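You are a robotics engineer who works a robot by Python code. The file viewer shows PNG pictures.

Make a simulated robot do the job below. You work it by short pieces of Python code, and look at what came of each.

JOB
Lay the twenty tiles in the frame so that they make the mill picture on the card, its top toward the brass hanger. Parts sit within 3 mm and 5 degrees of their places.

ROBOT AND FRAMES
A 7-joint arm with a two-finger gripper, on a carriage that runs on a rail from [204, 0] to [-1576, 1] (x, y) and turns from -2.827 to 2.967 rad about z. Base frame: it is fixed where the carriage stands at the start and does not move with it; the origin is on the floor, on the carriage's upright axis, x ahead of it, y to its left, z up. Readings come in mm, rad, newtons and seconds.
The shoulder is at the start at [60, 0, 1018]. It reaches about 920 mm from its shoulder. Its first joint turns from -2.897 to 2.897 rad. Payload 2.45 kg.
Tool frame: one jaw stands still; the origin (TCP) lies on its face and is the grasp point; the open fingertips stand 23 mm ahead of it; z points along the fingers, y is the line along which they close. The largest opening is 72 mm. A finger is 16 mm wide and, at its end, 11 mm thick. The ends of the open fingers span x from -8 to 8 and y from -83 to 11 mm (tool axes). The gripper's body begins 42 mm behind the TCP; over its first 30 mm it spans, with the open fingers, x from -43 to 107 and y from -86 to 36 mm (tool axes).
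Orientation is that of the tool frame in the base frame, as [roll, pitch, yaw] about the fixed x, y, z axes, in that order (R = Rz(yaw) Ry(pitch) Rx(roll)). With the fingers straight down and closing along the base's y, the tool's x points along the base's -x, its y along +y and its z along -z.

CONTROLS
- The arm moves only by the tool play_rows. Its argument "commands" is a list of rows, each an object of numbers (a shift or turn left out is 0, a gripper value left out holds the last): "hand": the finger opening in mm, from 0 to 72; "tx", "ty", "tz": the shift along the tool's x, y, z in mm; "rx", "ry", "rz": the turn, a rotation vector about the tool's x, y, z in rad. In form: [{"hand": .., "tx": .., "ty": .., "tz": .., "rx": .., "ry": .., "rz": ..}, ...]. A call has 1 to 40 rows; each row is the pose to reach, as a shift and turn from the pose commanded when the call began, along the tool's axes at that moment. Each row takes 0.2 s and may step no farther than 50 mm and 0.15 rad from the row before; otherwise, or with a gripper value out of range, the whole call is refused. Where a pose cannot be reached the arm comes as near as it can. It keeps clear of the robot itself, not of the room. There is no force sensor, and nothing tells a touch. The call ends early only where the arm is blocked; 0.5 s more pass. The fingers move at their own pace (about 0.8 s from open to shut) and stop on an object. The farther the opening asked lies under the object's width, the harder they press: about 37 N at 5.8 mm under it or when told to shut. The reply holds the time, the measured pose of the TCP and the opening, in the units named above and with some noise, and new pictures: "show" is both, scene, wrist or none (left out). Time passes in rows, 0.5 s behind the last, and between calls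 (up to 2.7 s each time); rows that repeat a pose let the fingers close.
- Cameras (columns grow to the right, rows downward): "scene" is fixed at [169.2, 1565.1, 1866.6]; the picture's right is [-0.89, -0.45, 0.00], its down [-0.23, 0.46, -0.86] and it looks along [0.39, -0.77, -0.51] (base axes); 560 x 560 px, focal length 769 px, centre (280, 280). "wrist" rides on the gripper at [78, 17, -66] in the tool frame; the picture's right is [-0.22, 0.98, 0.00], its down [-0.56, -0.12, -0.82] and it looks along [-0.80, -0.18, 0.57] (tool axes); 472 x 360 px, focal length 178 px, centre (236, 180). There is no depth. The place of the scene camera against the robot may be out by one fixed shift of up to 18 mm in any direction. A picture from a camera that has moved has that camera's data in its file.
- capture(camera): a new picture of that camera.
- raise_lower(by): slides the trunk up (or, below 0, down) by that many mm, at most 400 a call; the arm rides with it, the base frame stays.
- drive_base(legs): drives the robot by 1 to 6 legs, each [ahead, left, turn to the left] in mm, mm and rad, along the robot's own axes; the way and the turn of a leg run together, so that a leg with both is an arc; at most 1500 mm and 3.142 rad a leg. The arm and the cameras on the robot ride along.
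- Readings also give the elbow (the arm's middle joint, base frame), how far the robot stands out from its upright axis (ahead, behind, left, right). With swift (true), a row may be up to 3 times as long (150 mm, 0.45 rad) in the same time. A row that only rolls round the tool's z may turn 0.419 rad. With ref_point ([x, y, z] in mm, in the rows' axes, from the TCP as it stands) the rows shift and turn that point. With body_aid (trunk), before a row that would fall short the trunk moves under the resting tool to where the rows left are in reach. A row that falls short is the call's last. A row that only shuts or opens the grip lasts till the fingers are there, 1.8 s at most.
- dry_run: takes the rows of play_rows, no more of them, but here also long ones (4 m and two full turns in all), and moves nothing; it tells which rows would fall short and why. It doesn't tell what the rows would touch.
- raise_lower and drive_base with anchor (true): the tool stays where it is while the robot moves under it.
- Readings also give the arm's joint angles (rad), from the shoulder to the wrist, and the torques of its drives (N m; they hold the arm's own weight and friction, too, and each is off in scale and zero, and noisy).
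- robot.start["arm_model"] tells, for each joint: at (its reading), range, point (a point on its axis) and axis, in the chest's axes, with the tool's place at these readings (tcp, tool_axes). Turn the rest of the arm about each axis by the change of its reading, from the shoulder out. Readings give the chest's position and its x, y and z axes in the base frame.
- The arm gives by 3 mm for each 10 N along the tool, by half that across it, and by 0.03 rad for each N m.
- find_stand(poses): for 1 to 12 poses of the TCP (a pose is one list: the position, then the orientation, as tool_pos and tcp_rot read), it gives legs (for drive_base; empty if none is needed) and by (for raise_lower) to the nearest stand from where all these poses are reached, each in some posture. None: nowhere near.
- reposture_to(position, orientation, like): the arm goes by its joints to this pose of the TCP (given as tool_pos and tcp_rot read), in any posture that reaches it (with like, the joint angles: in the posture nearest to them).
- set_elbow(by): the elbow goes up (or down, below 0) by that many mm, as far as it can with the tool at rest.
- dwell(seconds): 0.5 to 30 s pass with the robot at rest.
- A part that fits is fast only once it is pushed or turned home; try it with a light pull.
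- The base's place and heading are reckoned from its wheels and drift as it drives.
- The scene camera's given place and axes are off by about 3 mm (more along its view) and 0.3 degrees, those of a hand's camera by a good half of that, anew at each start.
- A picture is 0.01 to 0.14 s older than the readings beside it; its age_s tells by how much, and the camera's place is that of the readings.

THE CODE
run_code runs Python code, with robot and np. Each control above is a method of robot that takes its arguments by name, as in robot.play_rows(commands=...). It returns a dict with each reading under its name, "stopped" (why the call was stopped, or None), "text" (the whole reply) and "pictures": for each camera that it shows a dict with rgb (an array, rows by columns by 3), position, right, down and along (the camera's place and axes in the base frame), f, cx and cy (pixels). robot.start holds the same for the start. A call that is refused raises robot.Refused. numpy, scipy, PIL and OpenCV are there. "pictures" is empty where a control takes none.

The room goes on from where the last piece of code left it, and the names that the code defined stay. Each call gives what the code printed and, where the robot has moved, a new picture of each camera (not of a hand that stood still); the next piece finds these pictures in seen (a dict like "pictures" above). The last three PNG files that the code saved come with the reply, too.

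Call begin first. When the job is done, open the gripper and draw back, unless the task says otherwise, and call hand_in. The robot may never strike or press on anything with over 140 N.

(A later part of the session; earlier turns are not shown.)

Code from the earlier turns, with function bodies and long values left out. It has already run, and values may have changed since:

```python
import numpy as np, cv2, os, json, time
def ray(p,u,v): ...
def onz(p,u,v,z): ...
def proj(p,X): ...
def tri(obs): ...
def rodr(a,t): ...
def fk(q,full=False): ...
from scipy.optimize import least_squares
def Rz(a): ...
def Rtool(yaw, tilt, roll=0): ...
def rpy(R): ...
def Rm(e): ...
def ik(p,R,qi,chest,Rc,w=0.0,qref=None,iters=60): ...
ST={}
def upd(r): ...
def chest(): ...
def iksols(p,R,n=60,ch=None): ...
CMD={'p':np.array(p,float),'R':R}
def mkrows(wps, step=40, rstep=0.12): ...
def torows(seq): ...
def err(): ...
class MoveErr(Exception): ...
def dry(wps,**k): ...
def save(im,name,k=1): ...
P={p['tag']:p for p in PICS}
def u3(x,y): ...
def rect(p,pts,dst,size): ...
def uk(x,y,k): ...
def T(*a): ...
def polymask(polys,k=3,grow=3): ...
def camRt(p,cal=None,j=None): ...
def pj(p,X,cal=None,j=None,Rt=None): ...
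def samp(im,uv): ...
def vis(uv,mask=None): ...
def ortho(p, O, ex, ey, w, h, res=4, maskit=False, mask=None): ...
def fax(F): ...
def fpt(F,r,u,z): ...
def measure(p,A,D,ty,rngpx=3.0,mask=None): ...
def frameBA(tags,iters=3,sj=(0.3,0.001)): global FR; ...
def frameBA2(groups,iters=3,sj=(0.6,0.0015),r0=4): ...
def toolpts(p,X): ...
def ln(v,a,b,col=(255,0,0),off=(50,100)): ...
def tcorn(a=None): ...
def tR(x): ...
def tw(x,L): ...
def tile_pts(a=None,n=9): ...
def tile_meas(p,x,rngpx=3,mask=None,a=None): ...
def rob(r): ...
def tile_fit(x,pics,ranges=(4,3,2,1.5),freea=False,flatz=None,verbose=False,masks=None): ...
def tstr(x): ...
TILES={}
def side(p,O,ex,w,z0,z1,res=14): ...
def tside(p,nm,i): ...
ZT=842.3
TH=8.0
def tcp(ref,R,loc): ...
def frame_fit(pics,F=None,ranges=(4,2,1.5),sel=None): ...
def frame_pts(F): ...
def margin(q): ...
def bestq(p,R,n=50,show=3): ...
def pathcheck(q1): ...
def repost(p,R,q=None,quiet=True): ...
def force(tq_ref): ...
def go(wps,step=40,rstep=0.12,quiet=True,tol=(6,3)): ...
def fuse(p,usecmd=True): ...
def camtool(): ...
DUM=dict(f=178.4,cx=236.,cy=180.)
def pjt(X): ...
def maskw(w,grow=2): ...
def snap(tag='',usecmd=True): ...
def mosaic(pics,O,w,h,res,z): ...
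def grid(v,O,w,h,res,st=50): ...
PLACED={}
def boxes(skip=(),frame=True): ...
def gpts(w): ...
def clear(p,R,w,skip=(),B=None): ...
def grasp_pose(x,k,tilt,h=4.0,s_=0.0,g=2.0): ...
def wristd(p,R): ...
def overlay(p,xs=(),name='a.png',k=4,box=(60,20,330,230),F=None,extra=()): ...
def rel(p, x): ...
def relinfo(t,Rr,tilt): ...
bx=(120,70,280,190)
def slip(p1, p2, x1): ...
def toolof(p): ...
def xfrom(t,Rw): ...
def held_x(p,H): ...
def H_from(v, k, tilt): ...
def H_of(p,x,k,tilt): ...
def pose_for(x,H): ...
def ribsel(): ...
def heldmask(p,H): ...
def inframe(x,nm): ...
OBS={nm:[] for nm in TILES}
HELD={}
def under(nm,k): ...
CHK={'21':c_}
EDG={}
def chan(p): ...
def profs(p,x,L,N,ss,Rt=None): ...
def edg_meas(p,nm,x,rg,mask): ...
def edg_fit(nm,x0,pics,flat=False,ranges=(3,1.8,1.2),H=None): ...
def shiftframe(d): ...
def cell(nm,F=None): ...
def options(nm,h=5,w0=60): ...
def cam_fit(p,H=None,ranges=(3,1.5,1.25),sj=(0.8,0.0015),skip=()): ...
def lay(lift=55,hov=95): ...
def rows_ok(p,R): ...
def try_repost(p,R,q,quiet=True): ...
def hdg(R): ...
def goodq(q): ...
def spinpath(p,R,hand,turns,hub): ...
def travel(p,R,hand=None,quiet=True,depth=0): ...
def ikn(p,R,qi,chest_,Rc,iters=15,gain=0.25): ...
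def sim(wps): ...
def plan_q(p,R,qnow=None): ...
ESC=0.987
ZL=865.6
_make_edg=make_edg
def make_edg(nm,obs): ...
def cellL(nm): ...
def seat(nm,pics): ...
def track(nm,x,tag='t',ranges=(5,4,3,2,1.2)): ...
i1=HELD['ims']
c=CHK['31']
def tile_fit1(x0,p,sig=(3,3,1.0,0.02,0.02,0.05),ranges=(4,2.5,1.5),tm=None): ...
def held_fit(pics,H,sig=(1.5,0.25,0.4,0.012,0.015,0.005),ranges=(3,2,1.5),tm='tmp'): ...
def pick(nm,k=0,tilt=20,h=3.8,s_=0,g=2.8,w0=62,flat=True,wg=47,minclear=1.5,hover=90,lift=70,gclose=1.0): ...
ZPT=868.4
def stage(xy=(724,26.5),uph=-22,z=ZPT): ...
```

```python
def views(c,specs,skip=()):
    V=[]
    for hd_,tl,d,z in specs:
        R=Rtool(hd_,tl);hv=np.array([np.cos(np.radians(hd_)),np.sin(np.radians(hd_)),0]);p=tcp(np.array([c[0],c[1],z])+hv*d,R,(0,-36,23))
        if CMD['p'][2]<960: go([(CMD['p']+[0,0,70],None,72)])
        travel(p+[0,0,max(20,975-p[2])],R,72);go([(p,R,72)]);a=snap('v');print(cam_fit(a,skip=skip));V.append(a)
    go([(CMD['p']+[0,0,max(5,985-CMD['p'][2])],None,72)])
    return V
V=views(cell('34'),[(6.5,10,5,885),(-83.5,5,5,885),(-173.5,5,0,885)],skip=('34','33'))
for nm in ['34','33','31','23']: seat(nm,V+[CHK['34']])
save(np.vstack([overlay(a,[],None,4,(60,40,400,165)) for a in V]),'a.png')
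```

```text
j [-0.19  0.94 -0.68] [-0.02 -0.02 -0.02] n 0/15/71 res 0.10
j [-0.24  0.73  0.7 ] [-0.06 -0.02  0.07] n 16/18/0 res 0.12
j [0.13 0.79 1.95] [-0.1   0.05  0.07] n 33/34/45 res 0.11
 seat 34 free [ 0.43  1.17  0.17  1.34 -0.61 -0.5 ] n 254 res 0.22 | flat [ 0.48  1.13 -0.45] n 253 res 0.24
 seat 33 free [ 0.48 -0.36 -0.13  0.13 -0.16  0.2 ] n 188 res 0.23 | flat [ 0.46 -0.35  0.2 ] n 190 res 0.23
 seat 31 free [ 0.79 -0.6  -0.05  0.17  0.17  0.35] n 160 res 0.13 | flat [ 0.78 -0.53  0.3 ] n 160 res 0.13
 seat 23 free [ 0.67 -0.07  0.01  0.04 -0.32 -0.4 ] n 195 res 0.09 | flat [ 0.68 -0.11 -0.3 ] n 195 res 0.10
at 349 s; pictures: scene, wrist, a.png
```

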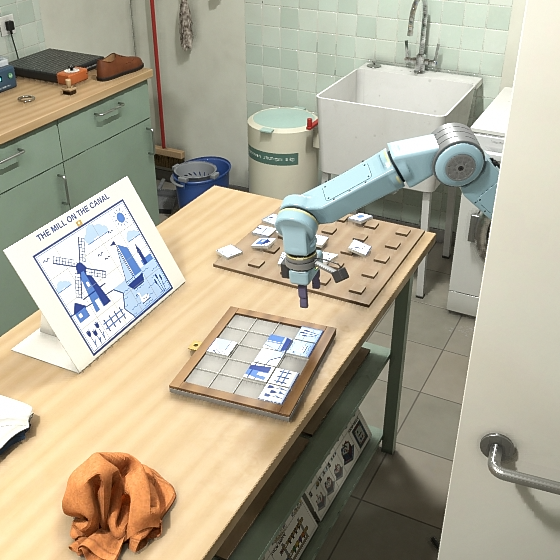

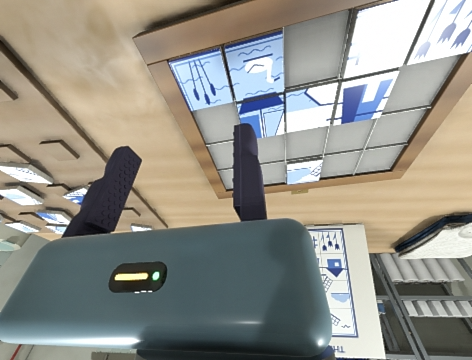

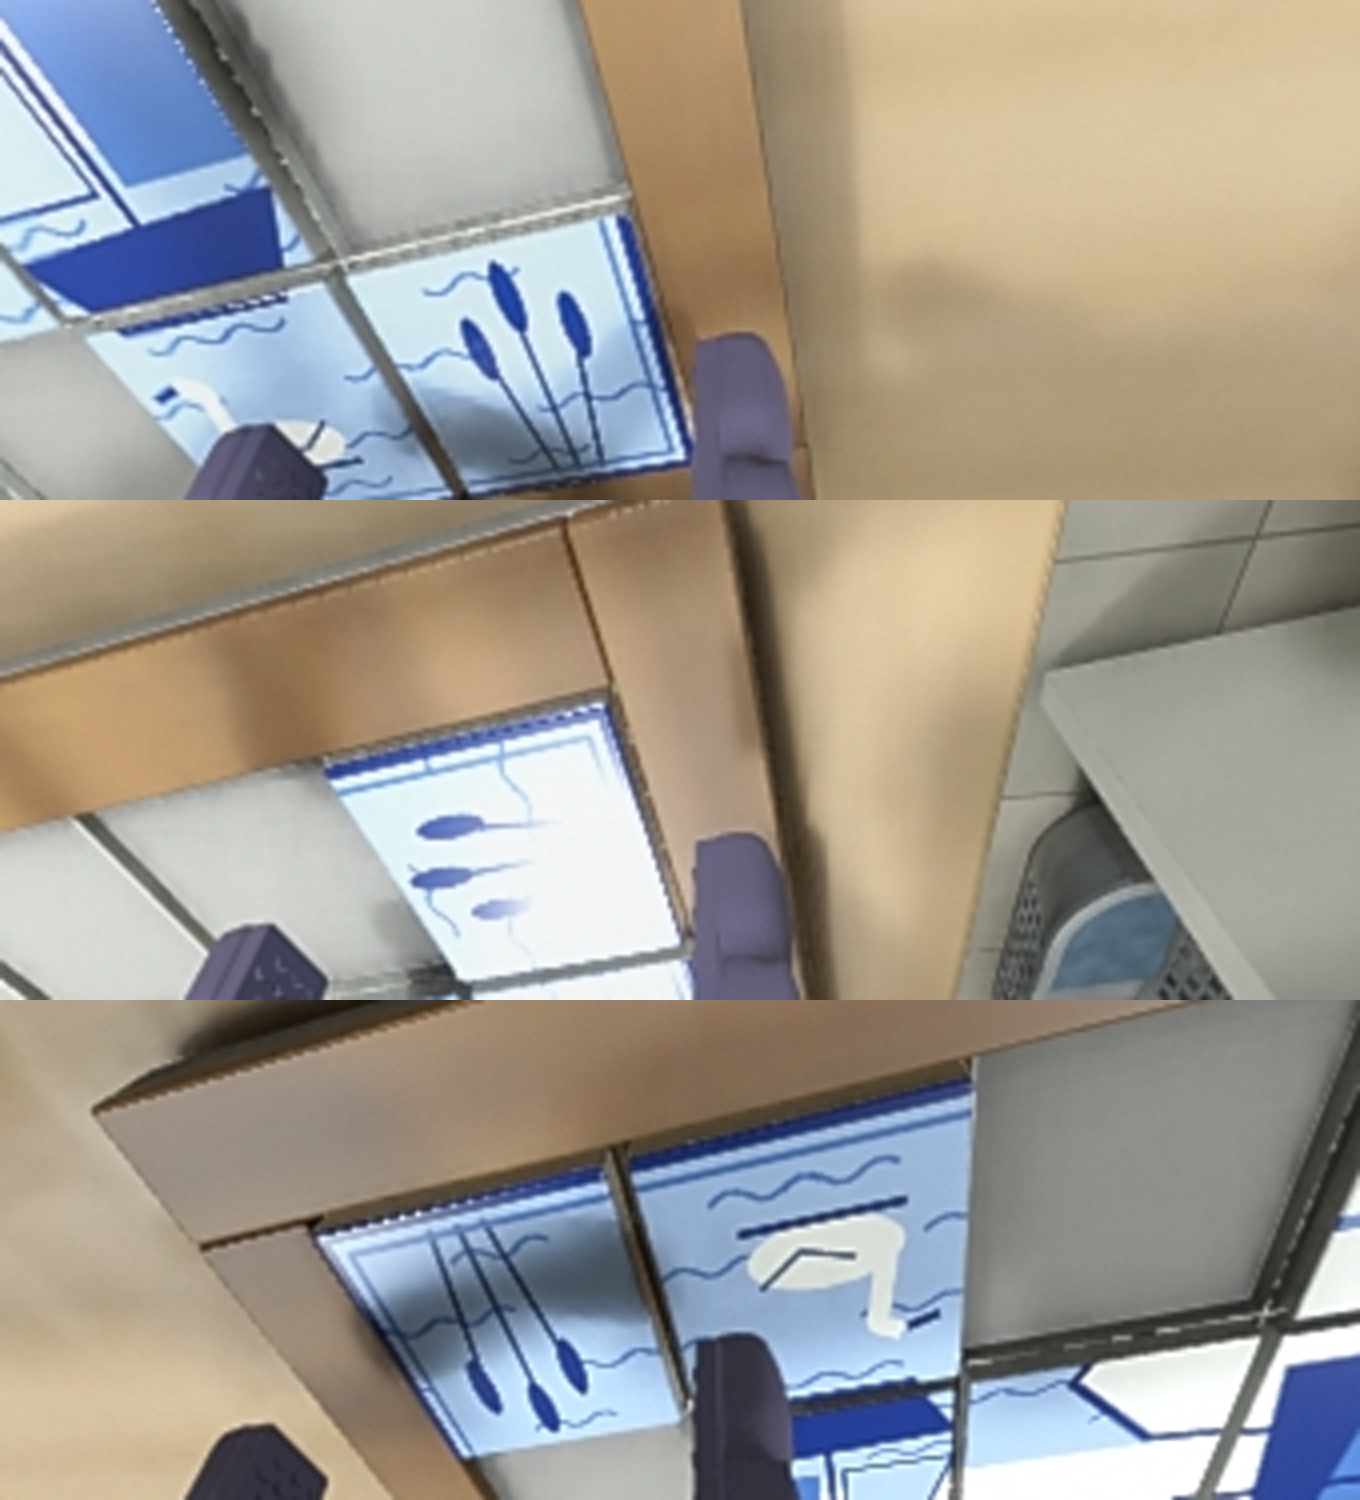

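```python
pick('12',0,20,h=5,flat=False);stage();pick('12',0,20,h=3.8);lay()
pick('00',0,20,h=5,flat=False);stage();pick('00',0,30,h=3.8);lay()
```

```text
pick 12 clear [(8.3, 'board'), (49.5, '00')] wrist 569
 hover d [ 0.83 -0.08  1.01] [ 1.3  -0.2   1.07] [0.44 0.03 0.24] {'n': 28, 'ne': 0, 'res': 0.11}
 at grasp s,gap,depth [-4.91  2.74  5.74] [-0.32  0.01 -0.08] {'n': 49, 'ne': 20, 'res': 0.06}
 then [-4.36  1.88  4.78] {'n': 48, 'ne': 21, 'res': 0.08}
 held w 50.7 s -5.21 y -0.16 depth 4.67 rpy [-0.27 -0.13  0.03] n 21/17 res 0.11 slip [ 0.22 -0.05  0.02  0.98]
stage 12 [(6.2, 'pad'), (61.7, 'board')] wrist 394
 staged [ 0.51 -0.44  0.87] -0.3898113792996802 {'n': 28, 'ne': 0, 'res': 0.09}
pick 12 clear [(10.0, 'pad'), (62.2, 'board')] wrist 396
 hover d [0.76 0.81 0.48] [-0.43  0.73  0.02] [-0.01 -0.01  0.23] {'n': 27, 'ne': 0, 'res': 0.04}
 at grasp s,gap,depth [-3.84  2.03  4.09] [-0.04  0.04 -0.15] {'n': 45, 'ne': 19, 'res': 0.05}
 then [-3.62  1.43  4.15] {'n': 45, 'ne': 19, 'res': 0.04}
 held w 51.0 s -3.78 y -0.19 depth 4.14 rpy [ 0.06  0.09 -0.06] n 22/17 res 0.08 slip [-0.01 -0.02  0.    0.99]
lay 12 drop 1.4 wrist 629
  j [-0.54  0.57 -0.1 ] [0.02 0.05 0.09] n 37/28/121 res 0.08 slip [-0.01 -0.08 -0.02  0.78]
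  off [-0.75 -0.35 11.22 -0.1  -0.28  0.24] n 36/23/90 res 0.07
  off [-0.38 -0.16  9.58 -0.08 -0.3   0.24] n 36/23/90 res 0.09
  off [ 1.   -0.02  4.92 -0.1  -0.32  0.24] n 36/22/88 res 0.10
  off [-0.02  0.26  5.78 -0.08 -0.32  0.25] n 36/23/94 res 0.10
  off [-0.18  0.75  1.96 -0.03 -0.32  0.22] n 37/21/87 res 0.10
  off [-0.25  0.71  1.52 -0.04 -0.32  0.21] n 37/21/82 res 0.11
   j [ 0.04 -0.83  0.22] [0.06 0.   0.03] n 35/26/221 res 0.12
 seat 12 free [ 0.01  0.67  1.34  0.22 -0.15  0.18] n 36 res 0.05 | flat [-0.15  0.21  0.21] n 36 res 0.15
  at release [0.13 0.67 2.17 0.08 0.78 0.18] n 33 res 0.05
Traceback (most recent call last):
  File "code64", line 2, in <module>
    pick('12',0,20,h=5,flat=False);stage();pick('12',0,20,h=3.8);lay()
                                                                 ~~~^^
  File "code46", line 43, in lay
    if not ok: raise MoveErr('seating doubtful')
               ^^^^^^^^^^^^^^^^^^^^^^^^^^^^^^^^^
MoveErr: seating doubtful
at 397 s; pictures: scene, wrist, t12.png
```

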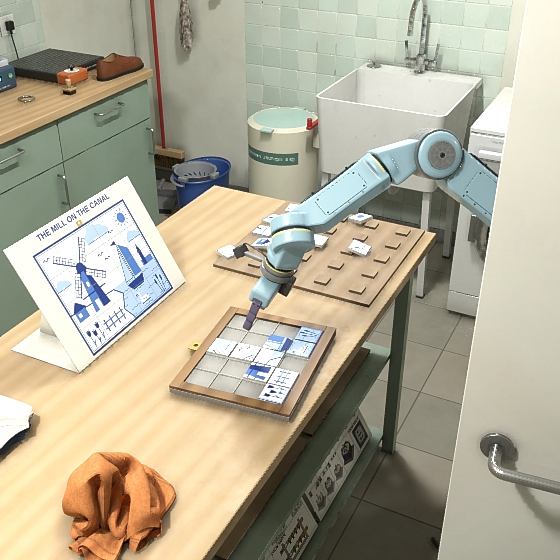

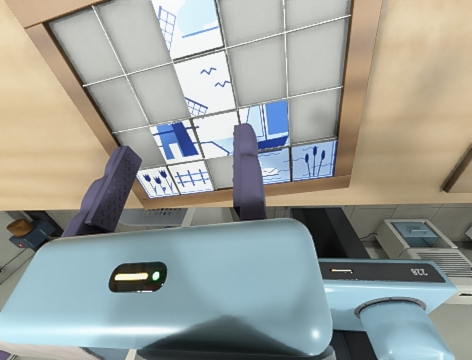

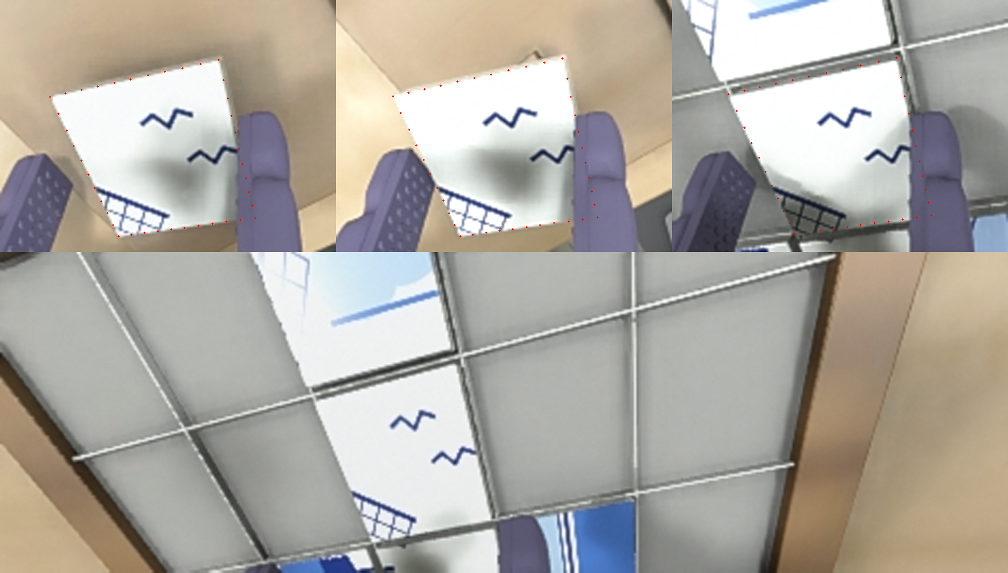

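```python
def seat(nm,pics):
    x,info=edg_fit(nm,cellL(nm),pics);xf,i2=edg_fit(nm,cellL(nm),pics,True);e=inframe(x,nm);e[2]=x[2]-ZL
    print(' seat',nm,'free',e,info,'| flat',inframe(xf,nm)[[0,1,5]],i2);PLACED[nm]=xf;TILES[nm]=xf
    return abs(e[2])<1.9 and np.hypot(e[3],e[4])<2.5
ZPT=868.9;stage.__defaults__=((724,26.5),-22,ZPT)
seat('12',[CHK['12'],P['l2']])
pick('00',0,20,h=5,flat=False);stage();pick('00',0,30,h=3.8);lay()
```

```text
seat 12 free [-0.07  0.44  0.37  0.37  1.09  0.27] n 70 res 0.07 | flat [-0.17  0.26  0.19] n 70 res 0.18
pick 00 clear [(8.0, 'pad'), (61.9, 'pad')] wrist 565
 hover d [-0.32  0.52  1.47] [-0.7  -0.43  1.83] [-1.53 -0.8   0.68] {'n': 28, 'ne': 0, 'res': 0.21}
 at grasp s,gap,depth [-4.51  2.4   5.25] [ 0.33 -0.48  0.79] {'n': 57, 'ne': 33, 'res': 0.1}
 then [-4.19  1.47  5.12] {'n': 56, 'ne': 32, 'res': 0.11}
 held w 50.9 s -3.46 y -0.37 depth 4.12 rpy [-0.05  0.63  0.24] n 15/29 res 0.28 slip [-0.01  0.03 -0.08  0.96]
stage 00 [(7.2, 'pad'), (61.8, 'board')] wrist 394
 staged [ 0.12  0.89 -0.88] -0.8976878850576836 {'n': 26, 'ne': 0, 'res': 0.09}
pick 00 clear [(9.5, 'pad'), (52.5, 'board')] wrist 367
 hover d [-1.01 -1.83 -0.28] [-1.17  0.29 -0.59] [-0.01 -0.03 -0.11] {'n': 27, 'ne': 0, 'res': 0.14}
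 at grasp s,gap,depth [-1.6   3.77  3.8 ] [-0.12 -0.15 -0.4 ] {'n': 55, 'ne': 29, 'res': 0.05}
 then [-1.82  1.06  4.  ] {'n': 53, 'ne': 29, 'res': 0.1}
 held w 50.6 s -1.87 y -0.12 depth 4.03 rpy [-0.05 -0.45  0.  ] n 20/25 res 0.08 slip [0.12 0.02 0.02 0.99]
lay 00 drop 3.7 wrist 708
  j [-0.41  0.37  1.11] [-0.03 -0.05  0.05] n 13/24/122 res 0.10 slip [-0.13 -0.25  0.    0.93]
  off [-0.09 -0.64  9.4   0.18  0.   -0.26]  n 5/21/88 res 0.11
  off [ 0.01  0.4   8.53  0.21  0.03 -0.26]  n 5/20/86 res 0.12
  off [ 0.3   0.71  5.89  0.18  0.02 -0.25]  n 5/20/86 res 0.12
  off [ 0.3   0.69  3.28  0.19 -0.01 -0.21]  n 5/20/86 res 0.12
   j [-0.56 -0.45  0.35] [0.   0.01 0.08] n 16/29/216 res 0.11
 seat 00 free [ 0.55  0.35  0.6   0.23 -0.12 -0.29] n 50 res 0.03 | flat [ 0.61  0.11 -0.33] n 50 res 0.06
  at release [ 1.08 -0.22  2.39  0.11 -0.4  -0.45] n 59 res 0.03
at 437 s; pictures: scene, wrist, t00.png
```

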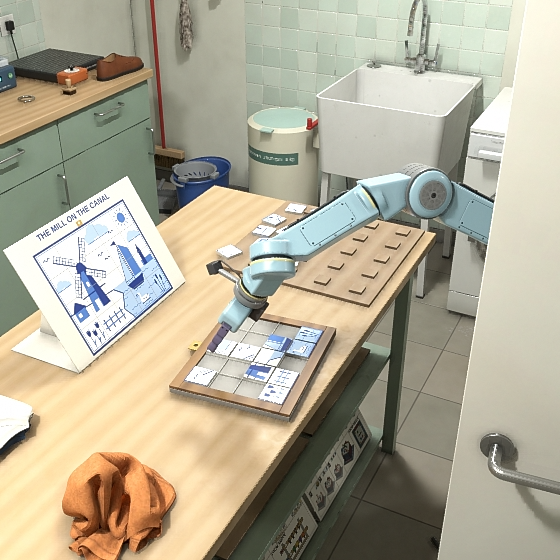

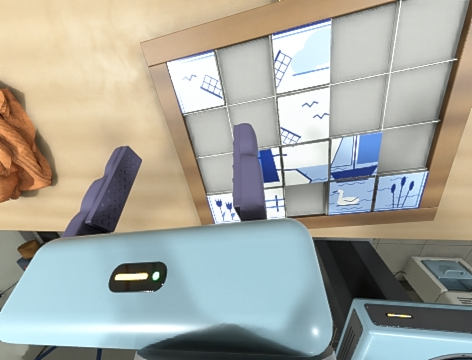

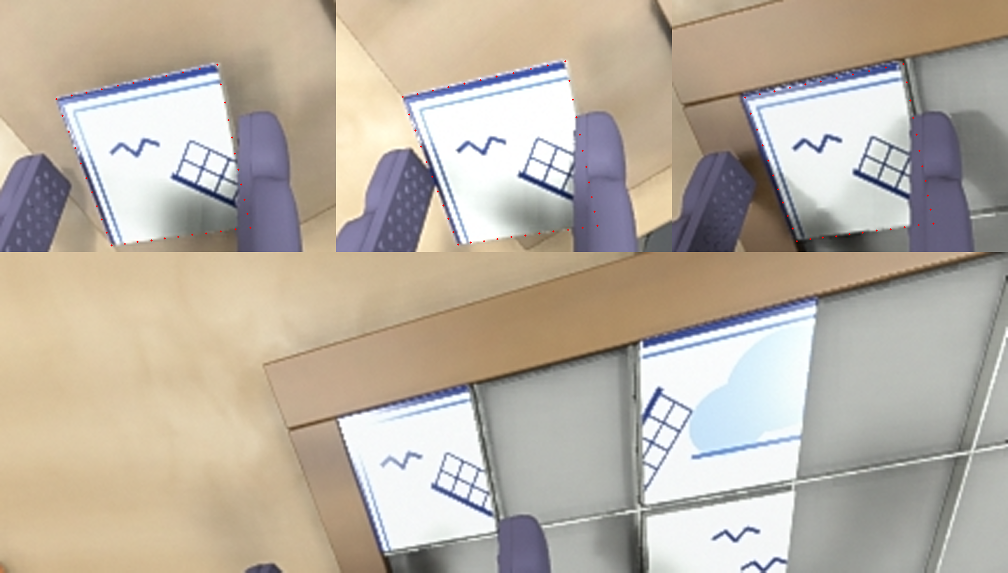

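```python
pick('04',2,20,h=5,flat=False);stage();pick('04',0,20,h=3.8);lay()
TILES['10'][2]=ZPT-0.2
pick('10',2,20,h=5);stage();pick('10',0,25,h=3.8);lay()
```

```text
pick 04 clear [(8.9, 'board'), (57.0, 'pad')] wrist 653
 hover d [0.62 0.19 0.01] [ 0.18 -0.7  -0.57] [ 0.05  0.74 -0.04] {'n': 28, 'ne': 0, 'res': 0.1}
 at grasp s,gap,depth [-3.02  2.02  4.56] [-0.31  1.28 -0.1 ] {'n': 62, 'ne': 36, 'res': 0.08}
 then [-3.06  2.14  4.76] {'n': 62, 'ne': 36, 'res': 0.09}
 held w 50.7 s -3.47 y -0.20 depth 4.54 rpy [0.17 1.38 0.01] n 16/33 res 0.13 slip [ 0.01 -0.03  0.1   0.99]
stage 04 [(7.0, 'pad'), (52.6, 'pad')] wrist 541
 staged [-0.28 -0.52 -0.74] 0.05162115936067205 {'n': 28, 'ne': 0, 'res': 0.23}
pick 04 clear [(10.4, 'pad'), (62.7, 'board')] wrist 395
 hover d [-0.54  0.57 -0.37] [-0.74  0.46 -0.46] [-0.01 -0.02 -0.38] {'n': 28, 'ne': 0, 'res': 0.08}
 at grasp s,gap,depth [-3.01  3.34  3.24] [ 0.12  0.05 -0.23] {'n': 65, 'ne': 36, 'res': 0.07}
 then [-3.77  0.89  3.57] {'n': 61, 'ne': 34, 'res': 0.07}
 held w 50.5 s -3.49 y 0.05 depth 3.71 rpy [ 0.21 -0.05 -0.08] n 22/32 res 0.10 slip [ 0.    0.06 -0.06  1.  ]
lay 04 drop 3.4 wrist 638
  j [-0.47  0.53 -0.37] [ 0.01  0.01 -0.  ] n 15/26/0 res 0.05 slip [-0.02 -0.09 -0.04  0.92]
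  off [-0.25 -0.84  8.73  0.21  0.02 -0.  ] ] n 9/21/0 res 0.12
  off [-0.57  0.37  8.45  0.17 -0.04 -0.01]  n 16/22/0 res 0.10
  off [ 0.37  0.13  6.15  0.26 -0.02 -0.  ]  n 14/20/0 res 0.10
  off [0.38 0.05 3.26 0.2  0.   0.01]  n 14/21/0 res 0.02
   j [-0.28 -0.21  0.97] [ 0.02 -0.    0.05] n 22/20/37 res 0.11
 seat 04 free [ 0.78  0.18  1.04 -0.36 -0.22 -0.31] n 72 res 0.05 | flat [ 0.72 -0.15 -0.3 ] n 72 res 0.13
  at release [ 0.82 -0.27  2.14 -0.12  0.27 -0.23] n 67 res 0.07
pick 10 clear [(11.4, 'pad'), (55.7, 'pad')] wrist 615
 hover d [ 1.99 -1.53 -0.03] [ 1.46 -1.23 -0.49] [-0.03 -0.01  0.1 ] {'n': 28, 'ne': 0, 'res': 0.1}
 at grasp s,gap,depth [-3.69  3.61  4.26] [-0.14  0.   -0.08] {'n': 45, 'ne': 21, 'res': 0.1}
 then [-3.6   1.18  4.64] {'n': 47, 'ne': 21, 'res': 0.1}
 held w 50.4 s -3.79 y -0.11 depth 4.62 rpy [-0.2  -0.06 -0.06] n 22/19 res 0.12 slip [-0.02 -0.01 -0.    0.98]
stage 10 [(7.0, 'pad'), (53.9, 'pad')] wrist 538
 staged [ 0.44  0.05 -0.39] -0.12710135658502078 {'n': 26, 'ne': 0, 'res': 0.1}
pick 10 clear [(10.1, 'pad'), (57.7, 'board')] wrist 381
 hover d [-0.93 -1.26 -0.21] [ 0.17  0.78 -0.08] [-0.    0.01 -0.36] {'n': 28, 'ne': 0, 'res': 0.02}
 at grasp s,gap,depth [-2.05  3.47  3.35] [ 0.05 -0.09  0.01] {'n': 47, 'ne': 18, 'res': 0.11}
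 then [-2.46  0.71  3.88] {'n': 45, 'ne': 18, 'res': 0.08}
 held w 50.7 s -2.39 y -0.29 depth 3.81 rpy [-0.16  0.25  0.03] n 22/16 res 0.12 slip [ 0.2  -0.08  0.13  0.97]
lay 10 drop 3.5 wrist 676
  j [ 0.58 -1.14 -0.92] [-0.05 -0.02  0.03] n 7/19/237 res 0.11 slip [-0.11 -0.16 -0.13  0.79]
  off [ 0.44  0.86  9.36 -0.15 -0.26 -0.24] n 5/14/138 res 0.13
  off [ 0.3   0.75  5.89 -0.09 -0.27 -0.21] n 5/14/137 res 0.14
  off [ 0.04 -0.08  3.96 -0.07 -0.25 -0.17] n 4/14/133 res 0.14
  off [-0.08 -0.15  3.22 -0.11 -0.27 -0.18] n 4/15/139 res 0.15
  off [-0.05 -0.14  3.33 -0.08 -0.26 -0.17] n 4/15/139 res 0.15
   j [ 0.16 -0.51 -0.82] [-0.03 -0.01 -0.  ] n 6/22/310 res 0.11
 seat 10 free [ 0.52  0.36  1.09  0.42  0.21 -0.26] n 39 res 0.04 | flat [ 0.42 -0.17 -0.23] n 38 res 0.06
  at release [ 0.22  0.42  2.34  0.51  0.16 -0.46] n 37 res 0.03
at 541 s; pictures: scene, wrist, t04.png, t10.png
```

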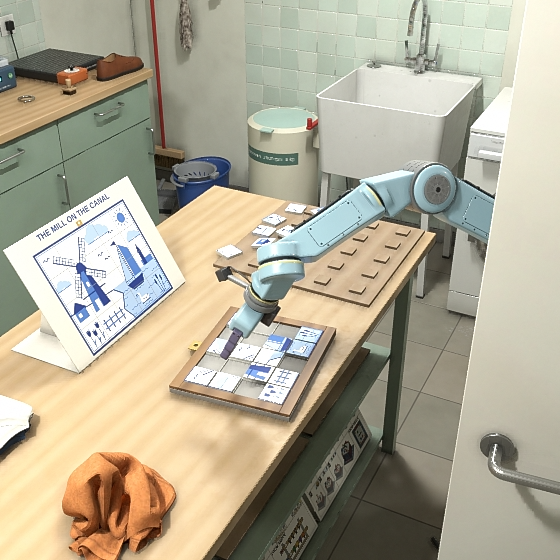

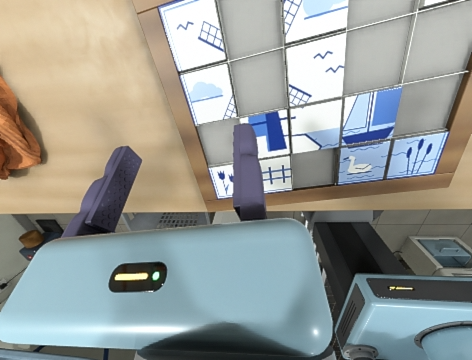

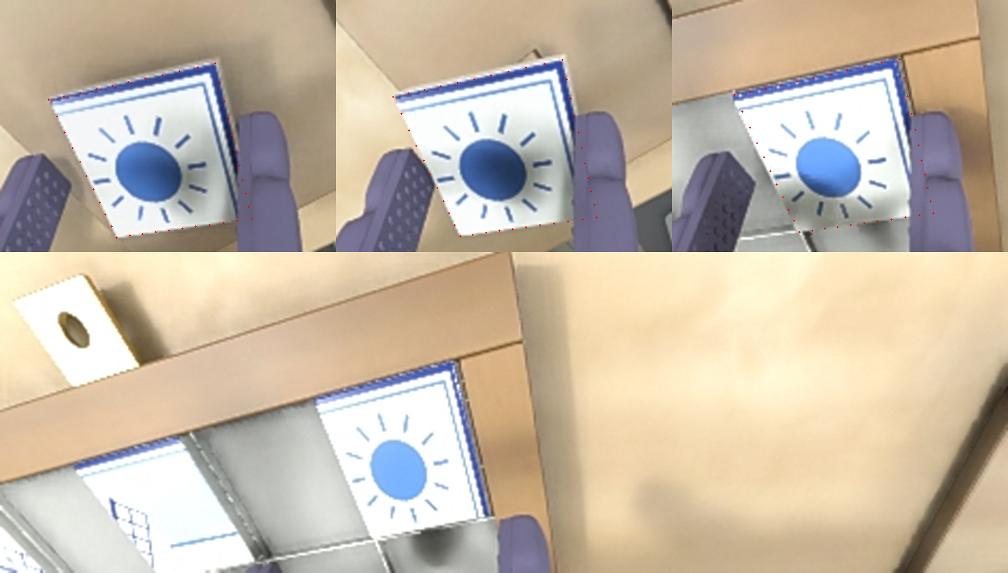

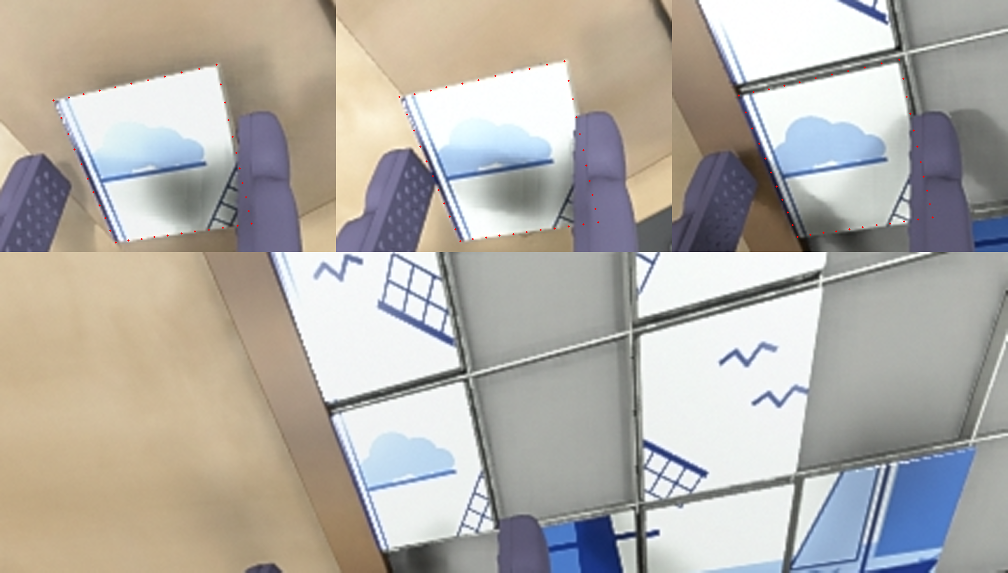

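```python
for nm in ['12','00','04','10']:
    v=EDG[nm];EDG[nm]=(v[0]*0.994/ESC,v[1],v[2]);seat(nm,[CHK[nm]])
ESC=0.994
pick('11',2,20,h=5,flat=False);stage();pick('11',0,20,h=3.4);lay()
TILES['13'][2]=ZPT-0.2
pick('13',0,22,h=3.4);lay()
```

```text
seat 12 free [-0.1   0.35  0.41  0.18 -0.24  0.17] n 36 res 0.05 | flat [-0.15  0.21  0.2 ] n 36 res 0.07
 seat 00 free [ 0.54  0.03 -0.41  0.18 -0.11 -0.29] n 50 res 0.04 | flat [ 0.51  0.17 -0.26] n 50 res 0.04
 seat 04 free [ 0.65 -0.17  0.04 -0.39 -0.26 -0.31] n 72 res 0.05 | flat [ 0.65 -0.18 -0.28] n 72 res 0.05
 seat 10 free [ 0.49  0.11  0.46 -0.15  0.32 -0.22] n 39 res 0.04 | flat [ 0.45 -0.06 -0.3 ] n 38 res 0.04
pick 11 clear [(6.1, 'board'), (39.4, 'pad')] wrist 635
 hover d [ 0.82 -0.91  0.95] [ 0.56 -0.31  0.89] [0.92 0.45 0.34] {'n': 27, 'ne': 0, 'res': 0.19}
 at grasp s,gap,depth [-3.65  1.78  6.12] [-0.8   0.49  0.44] {'n': 64, 'ne': 42, 'res': 0.12}
 then [-2.93  2.65  4.63] {'n': 66, 'ne': 42, 'res': 0.1}
 held w 51.0 s -3.19 y 0.04 depth 4.91 rpy [-0.45  0.64  0.11] n 20/41 res 0.10 slip [0.04 0.   0.02 0.99]
stage 11 [(7.1, 'pad'), (52.8, 'pad')] wrist 539
 staged [-0.09 -0.65 -0.53] -0.5306083827100906 {'n': 23, 'ne': 0, 'res': 0.13}
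pick 11 clear [(10.7, 'pad'), (63.1, 'board')] wrist 396
 hover d [ 0.31  0.65 -0.04] [-0.37  0.76 -0.31] [-0.01 -0.03  0.34] {'n': 27, 'ne': 0, 'res': 0.1}
 at grasp s,gap,depth [-2.87  3.03  2.73] [0.21 0.   0.18] {'n': 71, 'ne': 45, 'res': 0.09}
 then [-2.93  1.5   3.86] {'n': 70, 'ne': 45, 'res': 0.07}
 held w 51.0 s -2.85 y -0.27 depth 3.75 rpy [ 0.43 -0.02  0.09] n 17/39 res 0.08 slip [-0.   -0.01  0.01  0.99]
lay 11 drop 4.5 wrist 660
  j [ 0.19 -0.31 -1.17] [-0.02 -0.    0.05] n 16/21/236 res 0.10 slip [-0.   -0.07 -0.03  0.92]
  off [ 0.56  0.59  9.87 -0.15 -0.23  0.22]  11/17/256 res 0.09
  off [-0.47  0.19  5.51 -0.13 -0.27  0.21]  10/17/248 res 0.09
  off [ 0.01  0.49  4.77 -0.12 -0.26  0.21]  10/17/255 res 0.09
   j [ 0.15 -0.33 -0.51] [ 0.   -0.04  0.05] n 12/25/399 res 0.09
 seat 11 free [ 0.37  0.12  0.88 -0.02  0.31  0.21] n 72 res 0.03 | flat [ 0.34 -0.16  0.08] n 72 res 0.06
  at release [ 0.4  -0.05  1.83  0.16  0.03  0.16] n 66 res 0.05
pick 13 clear [(10.5, 'pad'), (53.3, 'pad')] wrist 686
 hover d [ 0.28 -0.62  0.09] [ 0.97 -0.11 -0.27] [-0.01 -0.01 -0.31] {'n': 28, 'ne': 0, 'res': 0.04}
 at grasp s,gap,depth [-2.96  3.73  2.52] [-0.   -0.21 -0.39] {'n': 56, 'ne': 27, 'res': 0.09}
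 then [-2.85  0.96  3.86] {'n': 54, 'ne': 27, 'res': 0.07}
 held w 50.9 s -2.83 y -0.06 depth 3.82 rpy [-0.02 -0.49  0.05] n 22/27 res 0.09 slip [-0.01 -0.01  0.01  0.99]
lay 13 drop 4.5 wrist 602
  j [ 0.15  0.61 -0.06] [ 0.   -0.05 -0.05] n 6/25/158 res 0.12 slip [0.05 0.1  0.04 0.91]
  off [-0.08 -1.1  10.38 -0.06 -0.12 -0.02] n 4/21/140 res 0.13
  off [-0.31  0.49  9.83 -0.06 -0.16  0.  ] n 3/21/144 res 0.13
  off [ 0.48  0.53  6.09 -0.06 -0.12  0.03] n 3/19/148 res 0.14
  off [ 0.02  0.8   4.04 -0.07 -0.24  0.01] n 3/21/147 res 0.12
  off [ 0.38  0.57  4.68 -0.09 -0.18  0.02] n 3/21/147 res 0.15
   j [-0.53  0.25  0.31] [-0.01 -0.03  0.01] n 3/22/295 res 0.11
 seat 13 free [ 0.76 -0.59 -1.06  0.67 -0.13 -0.03] n 56 res 0.04 | flat [ 0.77 -0.24  0.02] n 56 res 0.06
  at release [ 0.18 -0.7  -0.1  -0.19  0.19  0.15] n 54 res 0.05
at 620 s; pictures: scene, wrist, t11.png, t13.png
```

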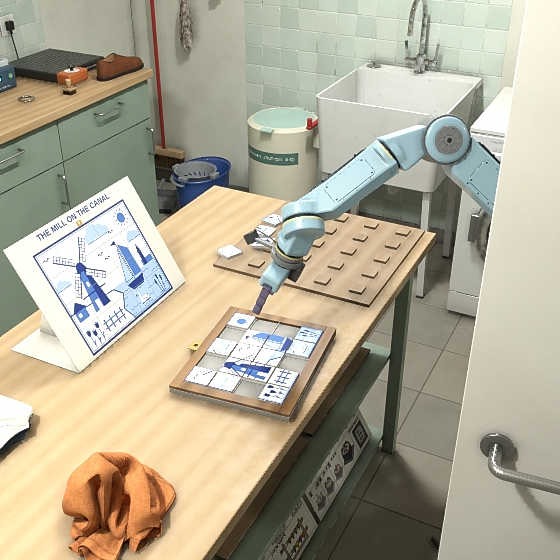

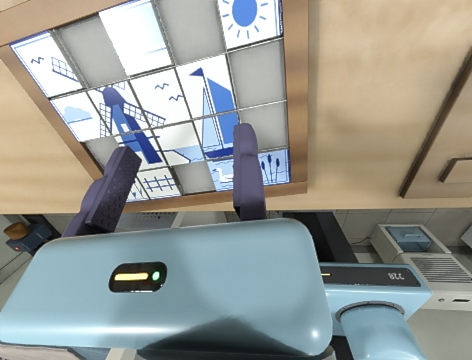

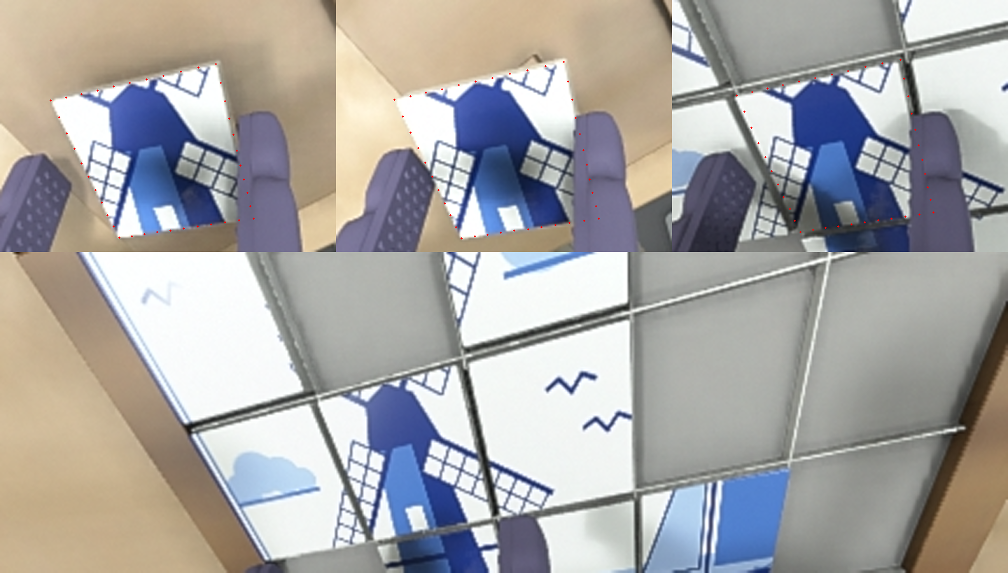

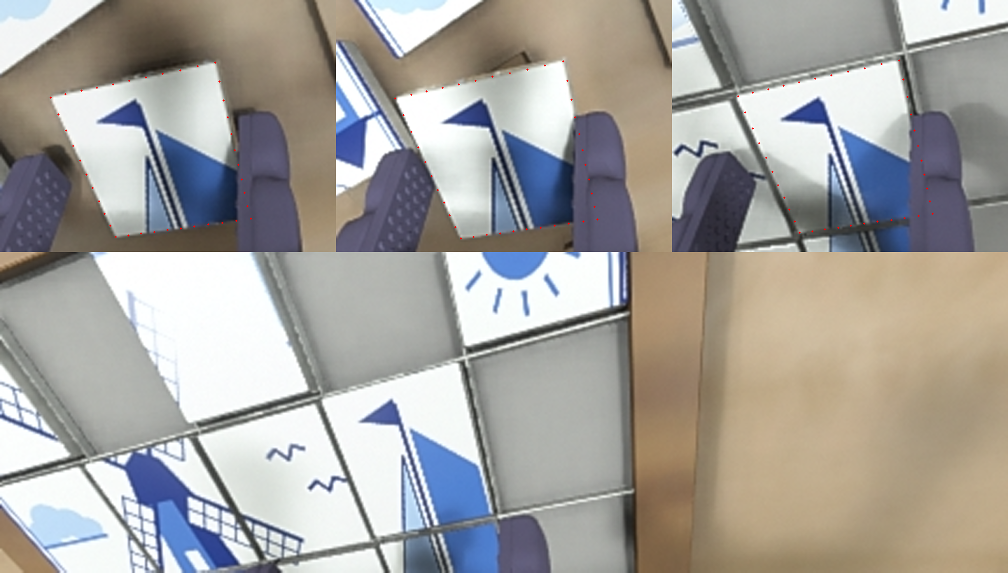

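```python
pick('24',3,22,h=5,flat=False);stage();pick('24',0,20,h=3.4);lay()
FP=[]
for p_,y_,t_ in [([1020,-20,930],-5,55),([1020,-150,930],-10,55),([1000,-270,930],-15,55)]:
    R=Rtool(y_,t_);print(wristd(np.array(p_,float),R))
    if not FP: travel(np.array(p_)+[-60,0,50],R,72)
    go([(p_,R,72)]);FP.append(snap('far'))
for nm in ['20','14','32','03','01']:
    x,info=tile_fit(TILES[nm],FP+[P['b1'],P['b3']],(4,3,2,1.5));print(nm,tstr(x),info);TILES[nm]=x
save(np.vstack([a['rgb'][:200] for a in FP]),'a.png',2.5)
```

```text
pick 24 clear [(7.4, 'board'), (38.0, 'pad')] wrist 676
 hover d [-0.11 -0.64 -0.43] [ 0.56 -0.02 -1.01] [-0.4  -0.38  0.  ] {'n': 27, 'ne': 0, 'res': 0.11}
 at grasp s,gap,depth [-4.2   2.72  4.02] [-0.41 -0.5  -0.1 ] {'n': 62, 'ne': 36, 'res': 0.07}
 then [-3.81  1.12  4.99] {'n': 61, 'ne': 36, 'res': 0.04}
 held w 50.5 s -3.55 y 0.01 depth 5.34 rpy [-0.26 -0.18 -0.02] n 22/33 res 0.07 slip [ 0.04  0.06 -0.    0.99]
stage 24 [(6.7, 'pad'), (53.9, 'pad')] wrist 479
 staged [ 1.28  0.18 -0.31] 0.9702897824650228 {'n': 27, 'ne': 0, 'res': 0.28}
pick 24 clear [(10.2, 'pad'), (63.1, 'board')] wrist 398
 hover d [-0.43 -0.21 -0.22] [-0.37 -0.59 -0.19] [-0.02  0.01 -0.84] {'n': 27, 'ne': 0, 'res': 0.1}
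 at grasp s,gap,depth [-2.75  2.76  3.17] [-0.04 -0.18 -0.41] {'n': 65, 'ne': 38, 'res': 0.09}
 then [-3.02  1.58  3.14] {'n': 65, 'ne': 38, 'res': 0.1}
 held w 50.7 s -3.36 y -0.05 depth 3.25 rpy [-0.03 -0.02 -0.09] n 21/35 res 0.08 slip [-0.01 -0.02 -0.01  0.99]
lay 24 drop 4.0 wrist 535
  j [ 0.23  0.61 -0.78] [-0.01 -0.02 -0.  ] n 4/21/151 res 0.13 slip [0.02 0.02 0.1  0.92]
  off [ 0.74 -0.72 11.27  0.08 -0.09  0.01] n 0/14/105 res 0.15
  off [ 0.21  0.46  9.56  0.06 -0.08  0.01] n 0/14/116 res 0.17
  off [ 0.15  0.35  5.37  0.09 -0.01  0.04] n 0/14/122 res 0.19
  off [-0.02  0.06  4.73  0.06 -0.04 -0.01] n 0/13/128 res 0.14
  off [-0.66  0.42  3.73  0.16 -0.06  0.08] n 0/13/124 res 0.19
  off [ 0.34  0.06  3.87  0.05 -0.05  0.05] n 0/14/126 res 0.15
   j [-0.07  0.24  0.53] [ 0.03 -0.03  0.02] n 0/20/248 res 0.11
 seat 24 free [ 0.88 -0.15  0.38 -0.01 -0.07  0.37] n 67 res 0.05 | flat [ 0.83 -0.27  0.38] n 67 res 0.07
  at release [ 0.58 -0.12  1.74 -0.31 -0.23  0.27] n 57 res 0.08
612.4513205512475
626.9433504629163
640.1962525296291
20 xyz  1038.8   -70.5  864.8  up  -179.9  tilt  11.2 toward     -1 {'n': 154, 'views': 5, 'res': 0.26, 'a': 51.8}
14 xyz  1073.3  -139.1  859.8  up  -179.7  tilt   1.2 toward    128 {'n': 144, 'views': 5, 'res': 0.23, 'a': 51.8}
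32 xyz  1080.9  -215.6  860.7  up   167.8  tilt   0.9 toward    -49 {'n': 129, 'views': 5, 'res': 0.25, 'a': 51.8}
03 xyz  1057.3  -309.9  860.4  up   -83.9  tilt   0.7 toward   -124 {'n': 100, 'views': 3, 'res': 0.29, 'a': 51.8}
01 xyz  1101.9     9.0  859.1  up  -113.4  tilt   0.8 toward    157 {'n': 155, 'views': 5, 'res': 0.2, 'a': 51.8}
at 679 s; pictures: scene, wrist, t24.png, a.png
```

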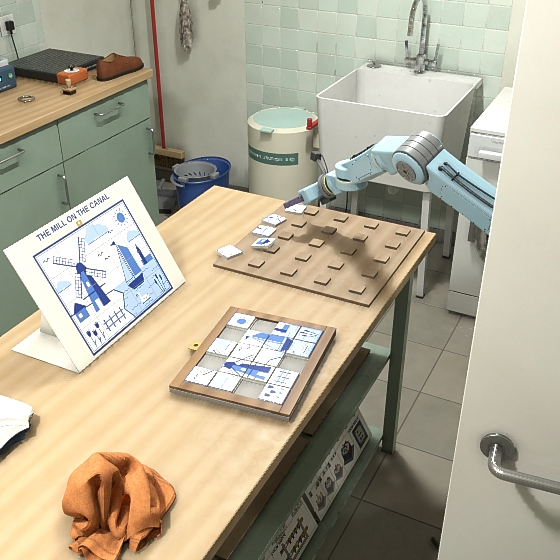

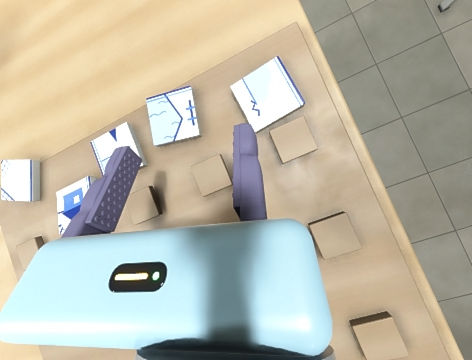

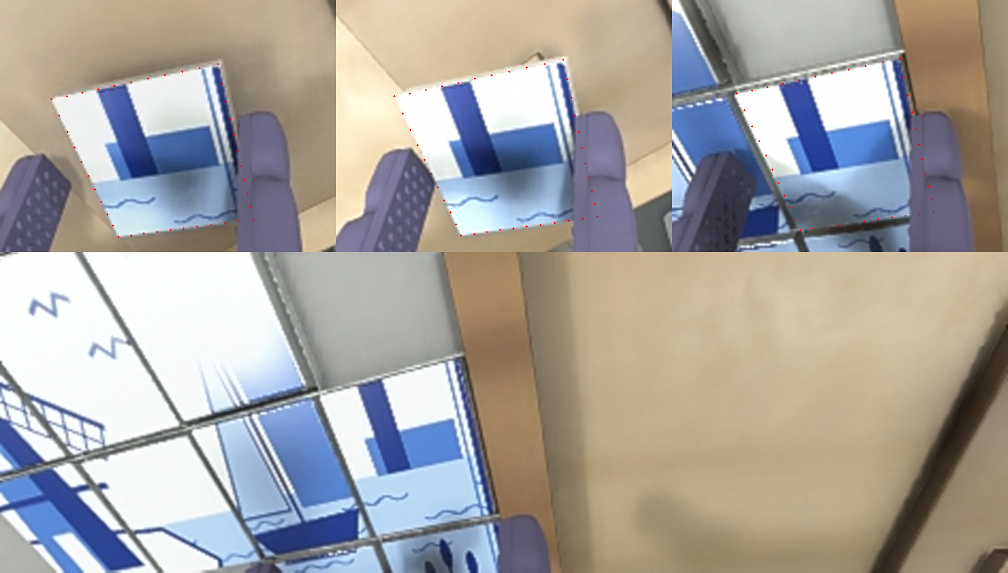

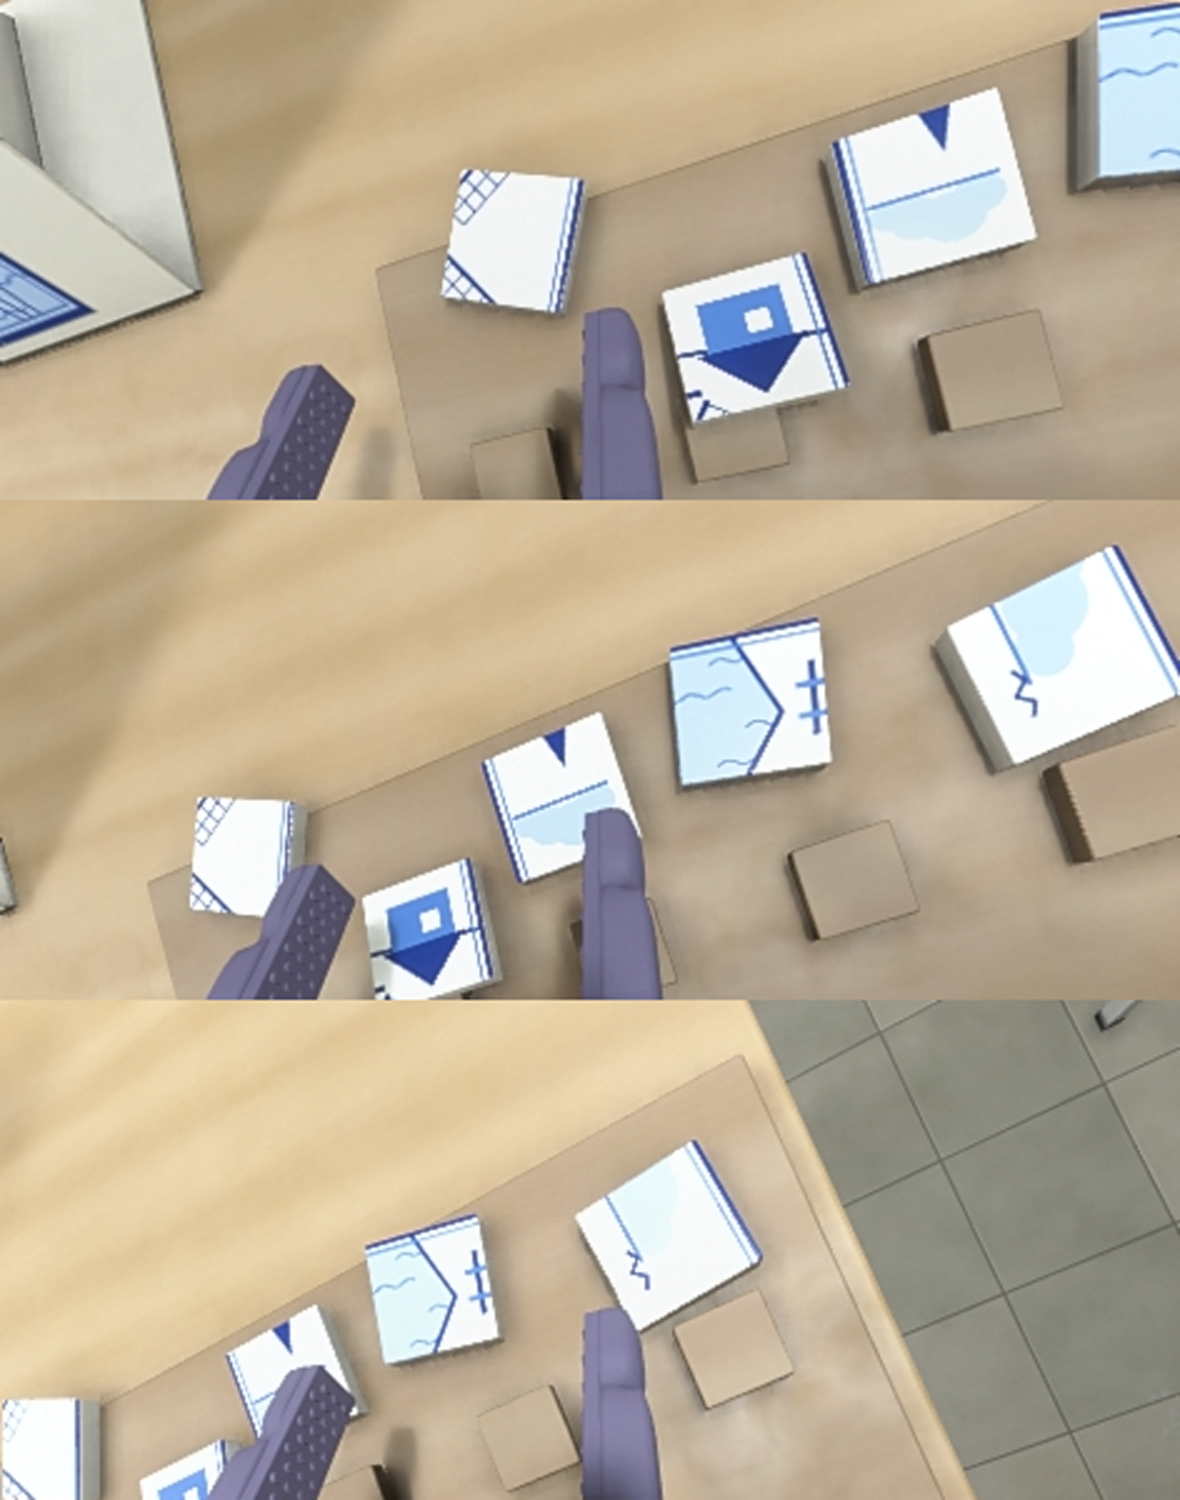

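```python
for nm in ['14','32','03','01']: TILES[nm][2]=860.0;TILES[nm][3:5]=0
for nm,k in [('20',2),('14',2),('32',2),('03',1),('01',1)]:
    B=boxes([nm]+(['20'] if nm=='14' else []));print(nm)
    for s_ in (-6,-12):
        o=[]
        for tl in (34,38,42,46):
            p,R=grasp_pose(TILES[nm],k,tl,5.5,s_,2.8);cl=clear(p,R,61,B=B);o.append('%d: %.1f%s/%.0f w%.0f,%.0f'%(tl,cl[0][0],cl[0][1],cl[1][0],wristd(p,R),wristd(p+[0,0,24],R)))
        print('  ',s_,' | '.join(o))
print(ST['joint angles'],ST['chest position'])
```

```text
20
   -6 34: 6.2pad/50 w707,708 | 38: 6.6pad/48 w694,695 | 42: 6.7pad/45 w682,683 | 46: 6.8pad/42 w670,671
   -12 34: 4.3pad/54 w701,703 | 38: 4.3pad/52 w688,690 | 42: 4.2pad/48 w676,677 | 46: 4.2pad/43 w664,665
14
   -6 34: 3.0board/29 w719,719 | 38: 3.0board/24 w708,708 | 42: 3.0board/19 w697,697 | 46: 3.0board/14 w688,687
   -12 34: 3.0board/29 w713,714 | 38: 3.0board/24 w702,702 | 42: 3.0board/19 w691,692 | 46: 3.0board/14 w682,682
32
   -6 34: 3.0board/29 w736,737 | 38: 3.0board/24 w725,725 | 42: 3.0board/19 w714,714 | 46: 3.0board/14 w704,704
   -12 34: 3.0board/29 w730,731 | 38: 3.0board/24 w719,719 | 42: 3.0board/19 w708,708 | 46: 3.0board/14 w698,698
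03
   -6 34: 3.0board/29 w771,772 | 38: 3.0board/25 w761,762 | 42: 3.0board/21 w752,753 | 46: 3.0board/17 w744,744
   -12 34: 3.0board/31 w766,766 | 38: 3.0board/27 w756,757 | 42: 3.0board/24 w747,748 | 46: 3.0board/21 w739,739
01
   -6 34: 3.0board/29 w726,726 | 38: 3.0board/24 w715,716 | 42: 3.0board/19 w706,706 | 46: 3.0board/14 w697,697
   -12 34: 3.0board/29 w720,721 | 38: 3.0board/24 w710,711 | 42: 3.0board/19 w700,701 | 46: 3.0board/14 w692,691
[ 0.11  1.05 -0.52  1.25 -1.09 -0.43 -1.54] [ 199.6    0.3 1018.5]
at 679 s; pictures: none, as the robot has not moved
```

```python
for nm,k,tl,s_ in [('20',2,38,-6),('14',2,41,-8),('32',2,44,-10),('01',1,42,-10),('03',1,52,-16)]:
    p,R=grasp_pose(TILES[nm],k,tl,5.5,s_,2.8);print(nm,round(wristd(p,R)),plan_q(p,R),clear(p,R,61,[nm,'20']))
go([(CMD['p']+[-80,40,70],Rtool(0,45),72)],quiet=False)
p,R=grasp_pose(TILES['20'],2,38,5.5,-6,2.8);ph=p+[-40,0,110];q=plan_q(ph,R,qnow=np.array([0.1,1,0,1,0,0.7,2.5]));print(q,pathcheck(q))
print(try_repost(ph,R,q,quiet=False))
```

```text
20 694 [ 0.08  1.15 -0.16  0.88  0.13  0.79  2.61] [(6.6, 'pad'), (47.7, 'pad')]
14 698 [0.25 1.2  0.   0.84 0.27 0.49 2.46] [(3.0, 'board'), (20.6, 'pad')]
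32 705 [ 0.25  1.25 -0.18  0.78  0.4   0.45  2.6 ] [(3.0, 'board'), (16.9, 'pad')]
01 702 [-0.04  1.22  0.03  0.8  -0.84  0.62 -2.35] [(3.0, 'board'), (19.4, 'pad')]
03 725 [ 0.52  1.38 -0.    0.52  0.7   0.74  1.75] [(3.0, 'board'), (15.4, 'board')]
at [ 922.  -231.   999.3] err [ 2.  -1.  -0.7] [-0.06 -0.09 -0.01] w 71.8 q [ 0.09  0.79 -0.53  1.5  -1.5  -0.69 -1.33] ch 1018.5
[ 0.09  0.89 -0.15  1.07  0.05  0.85  2.6 ] (np.float64(936.7614007670688), np.float64(1067.1718805707008))
repost [987.9 -99.  995.3] err [0.16 0.29 0.47] [-0.04  0.13  0.04] q [ 0.07  0.89 -0.18  1.07  0.09  0.87  2.57] path zmin 937 xmax 1067
True
at 686 s; pictures: scene, wrist
```

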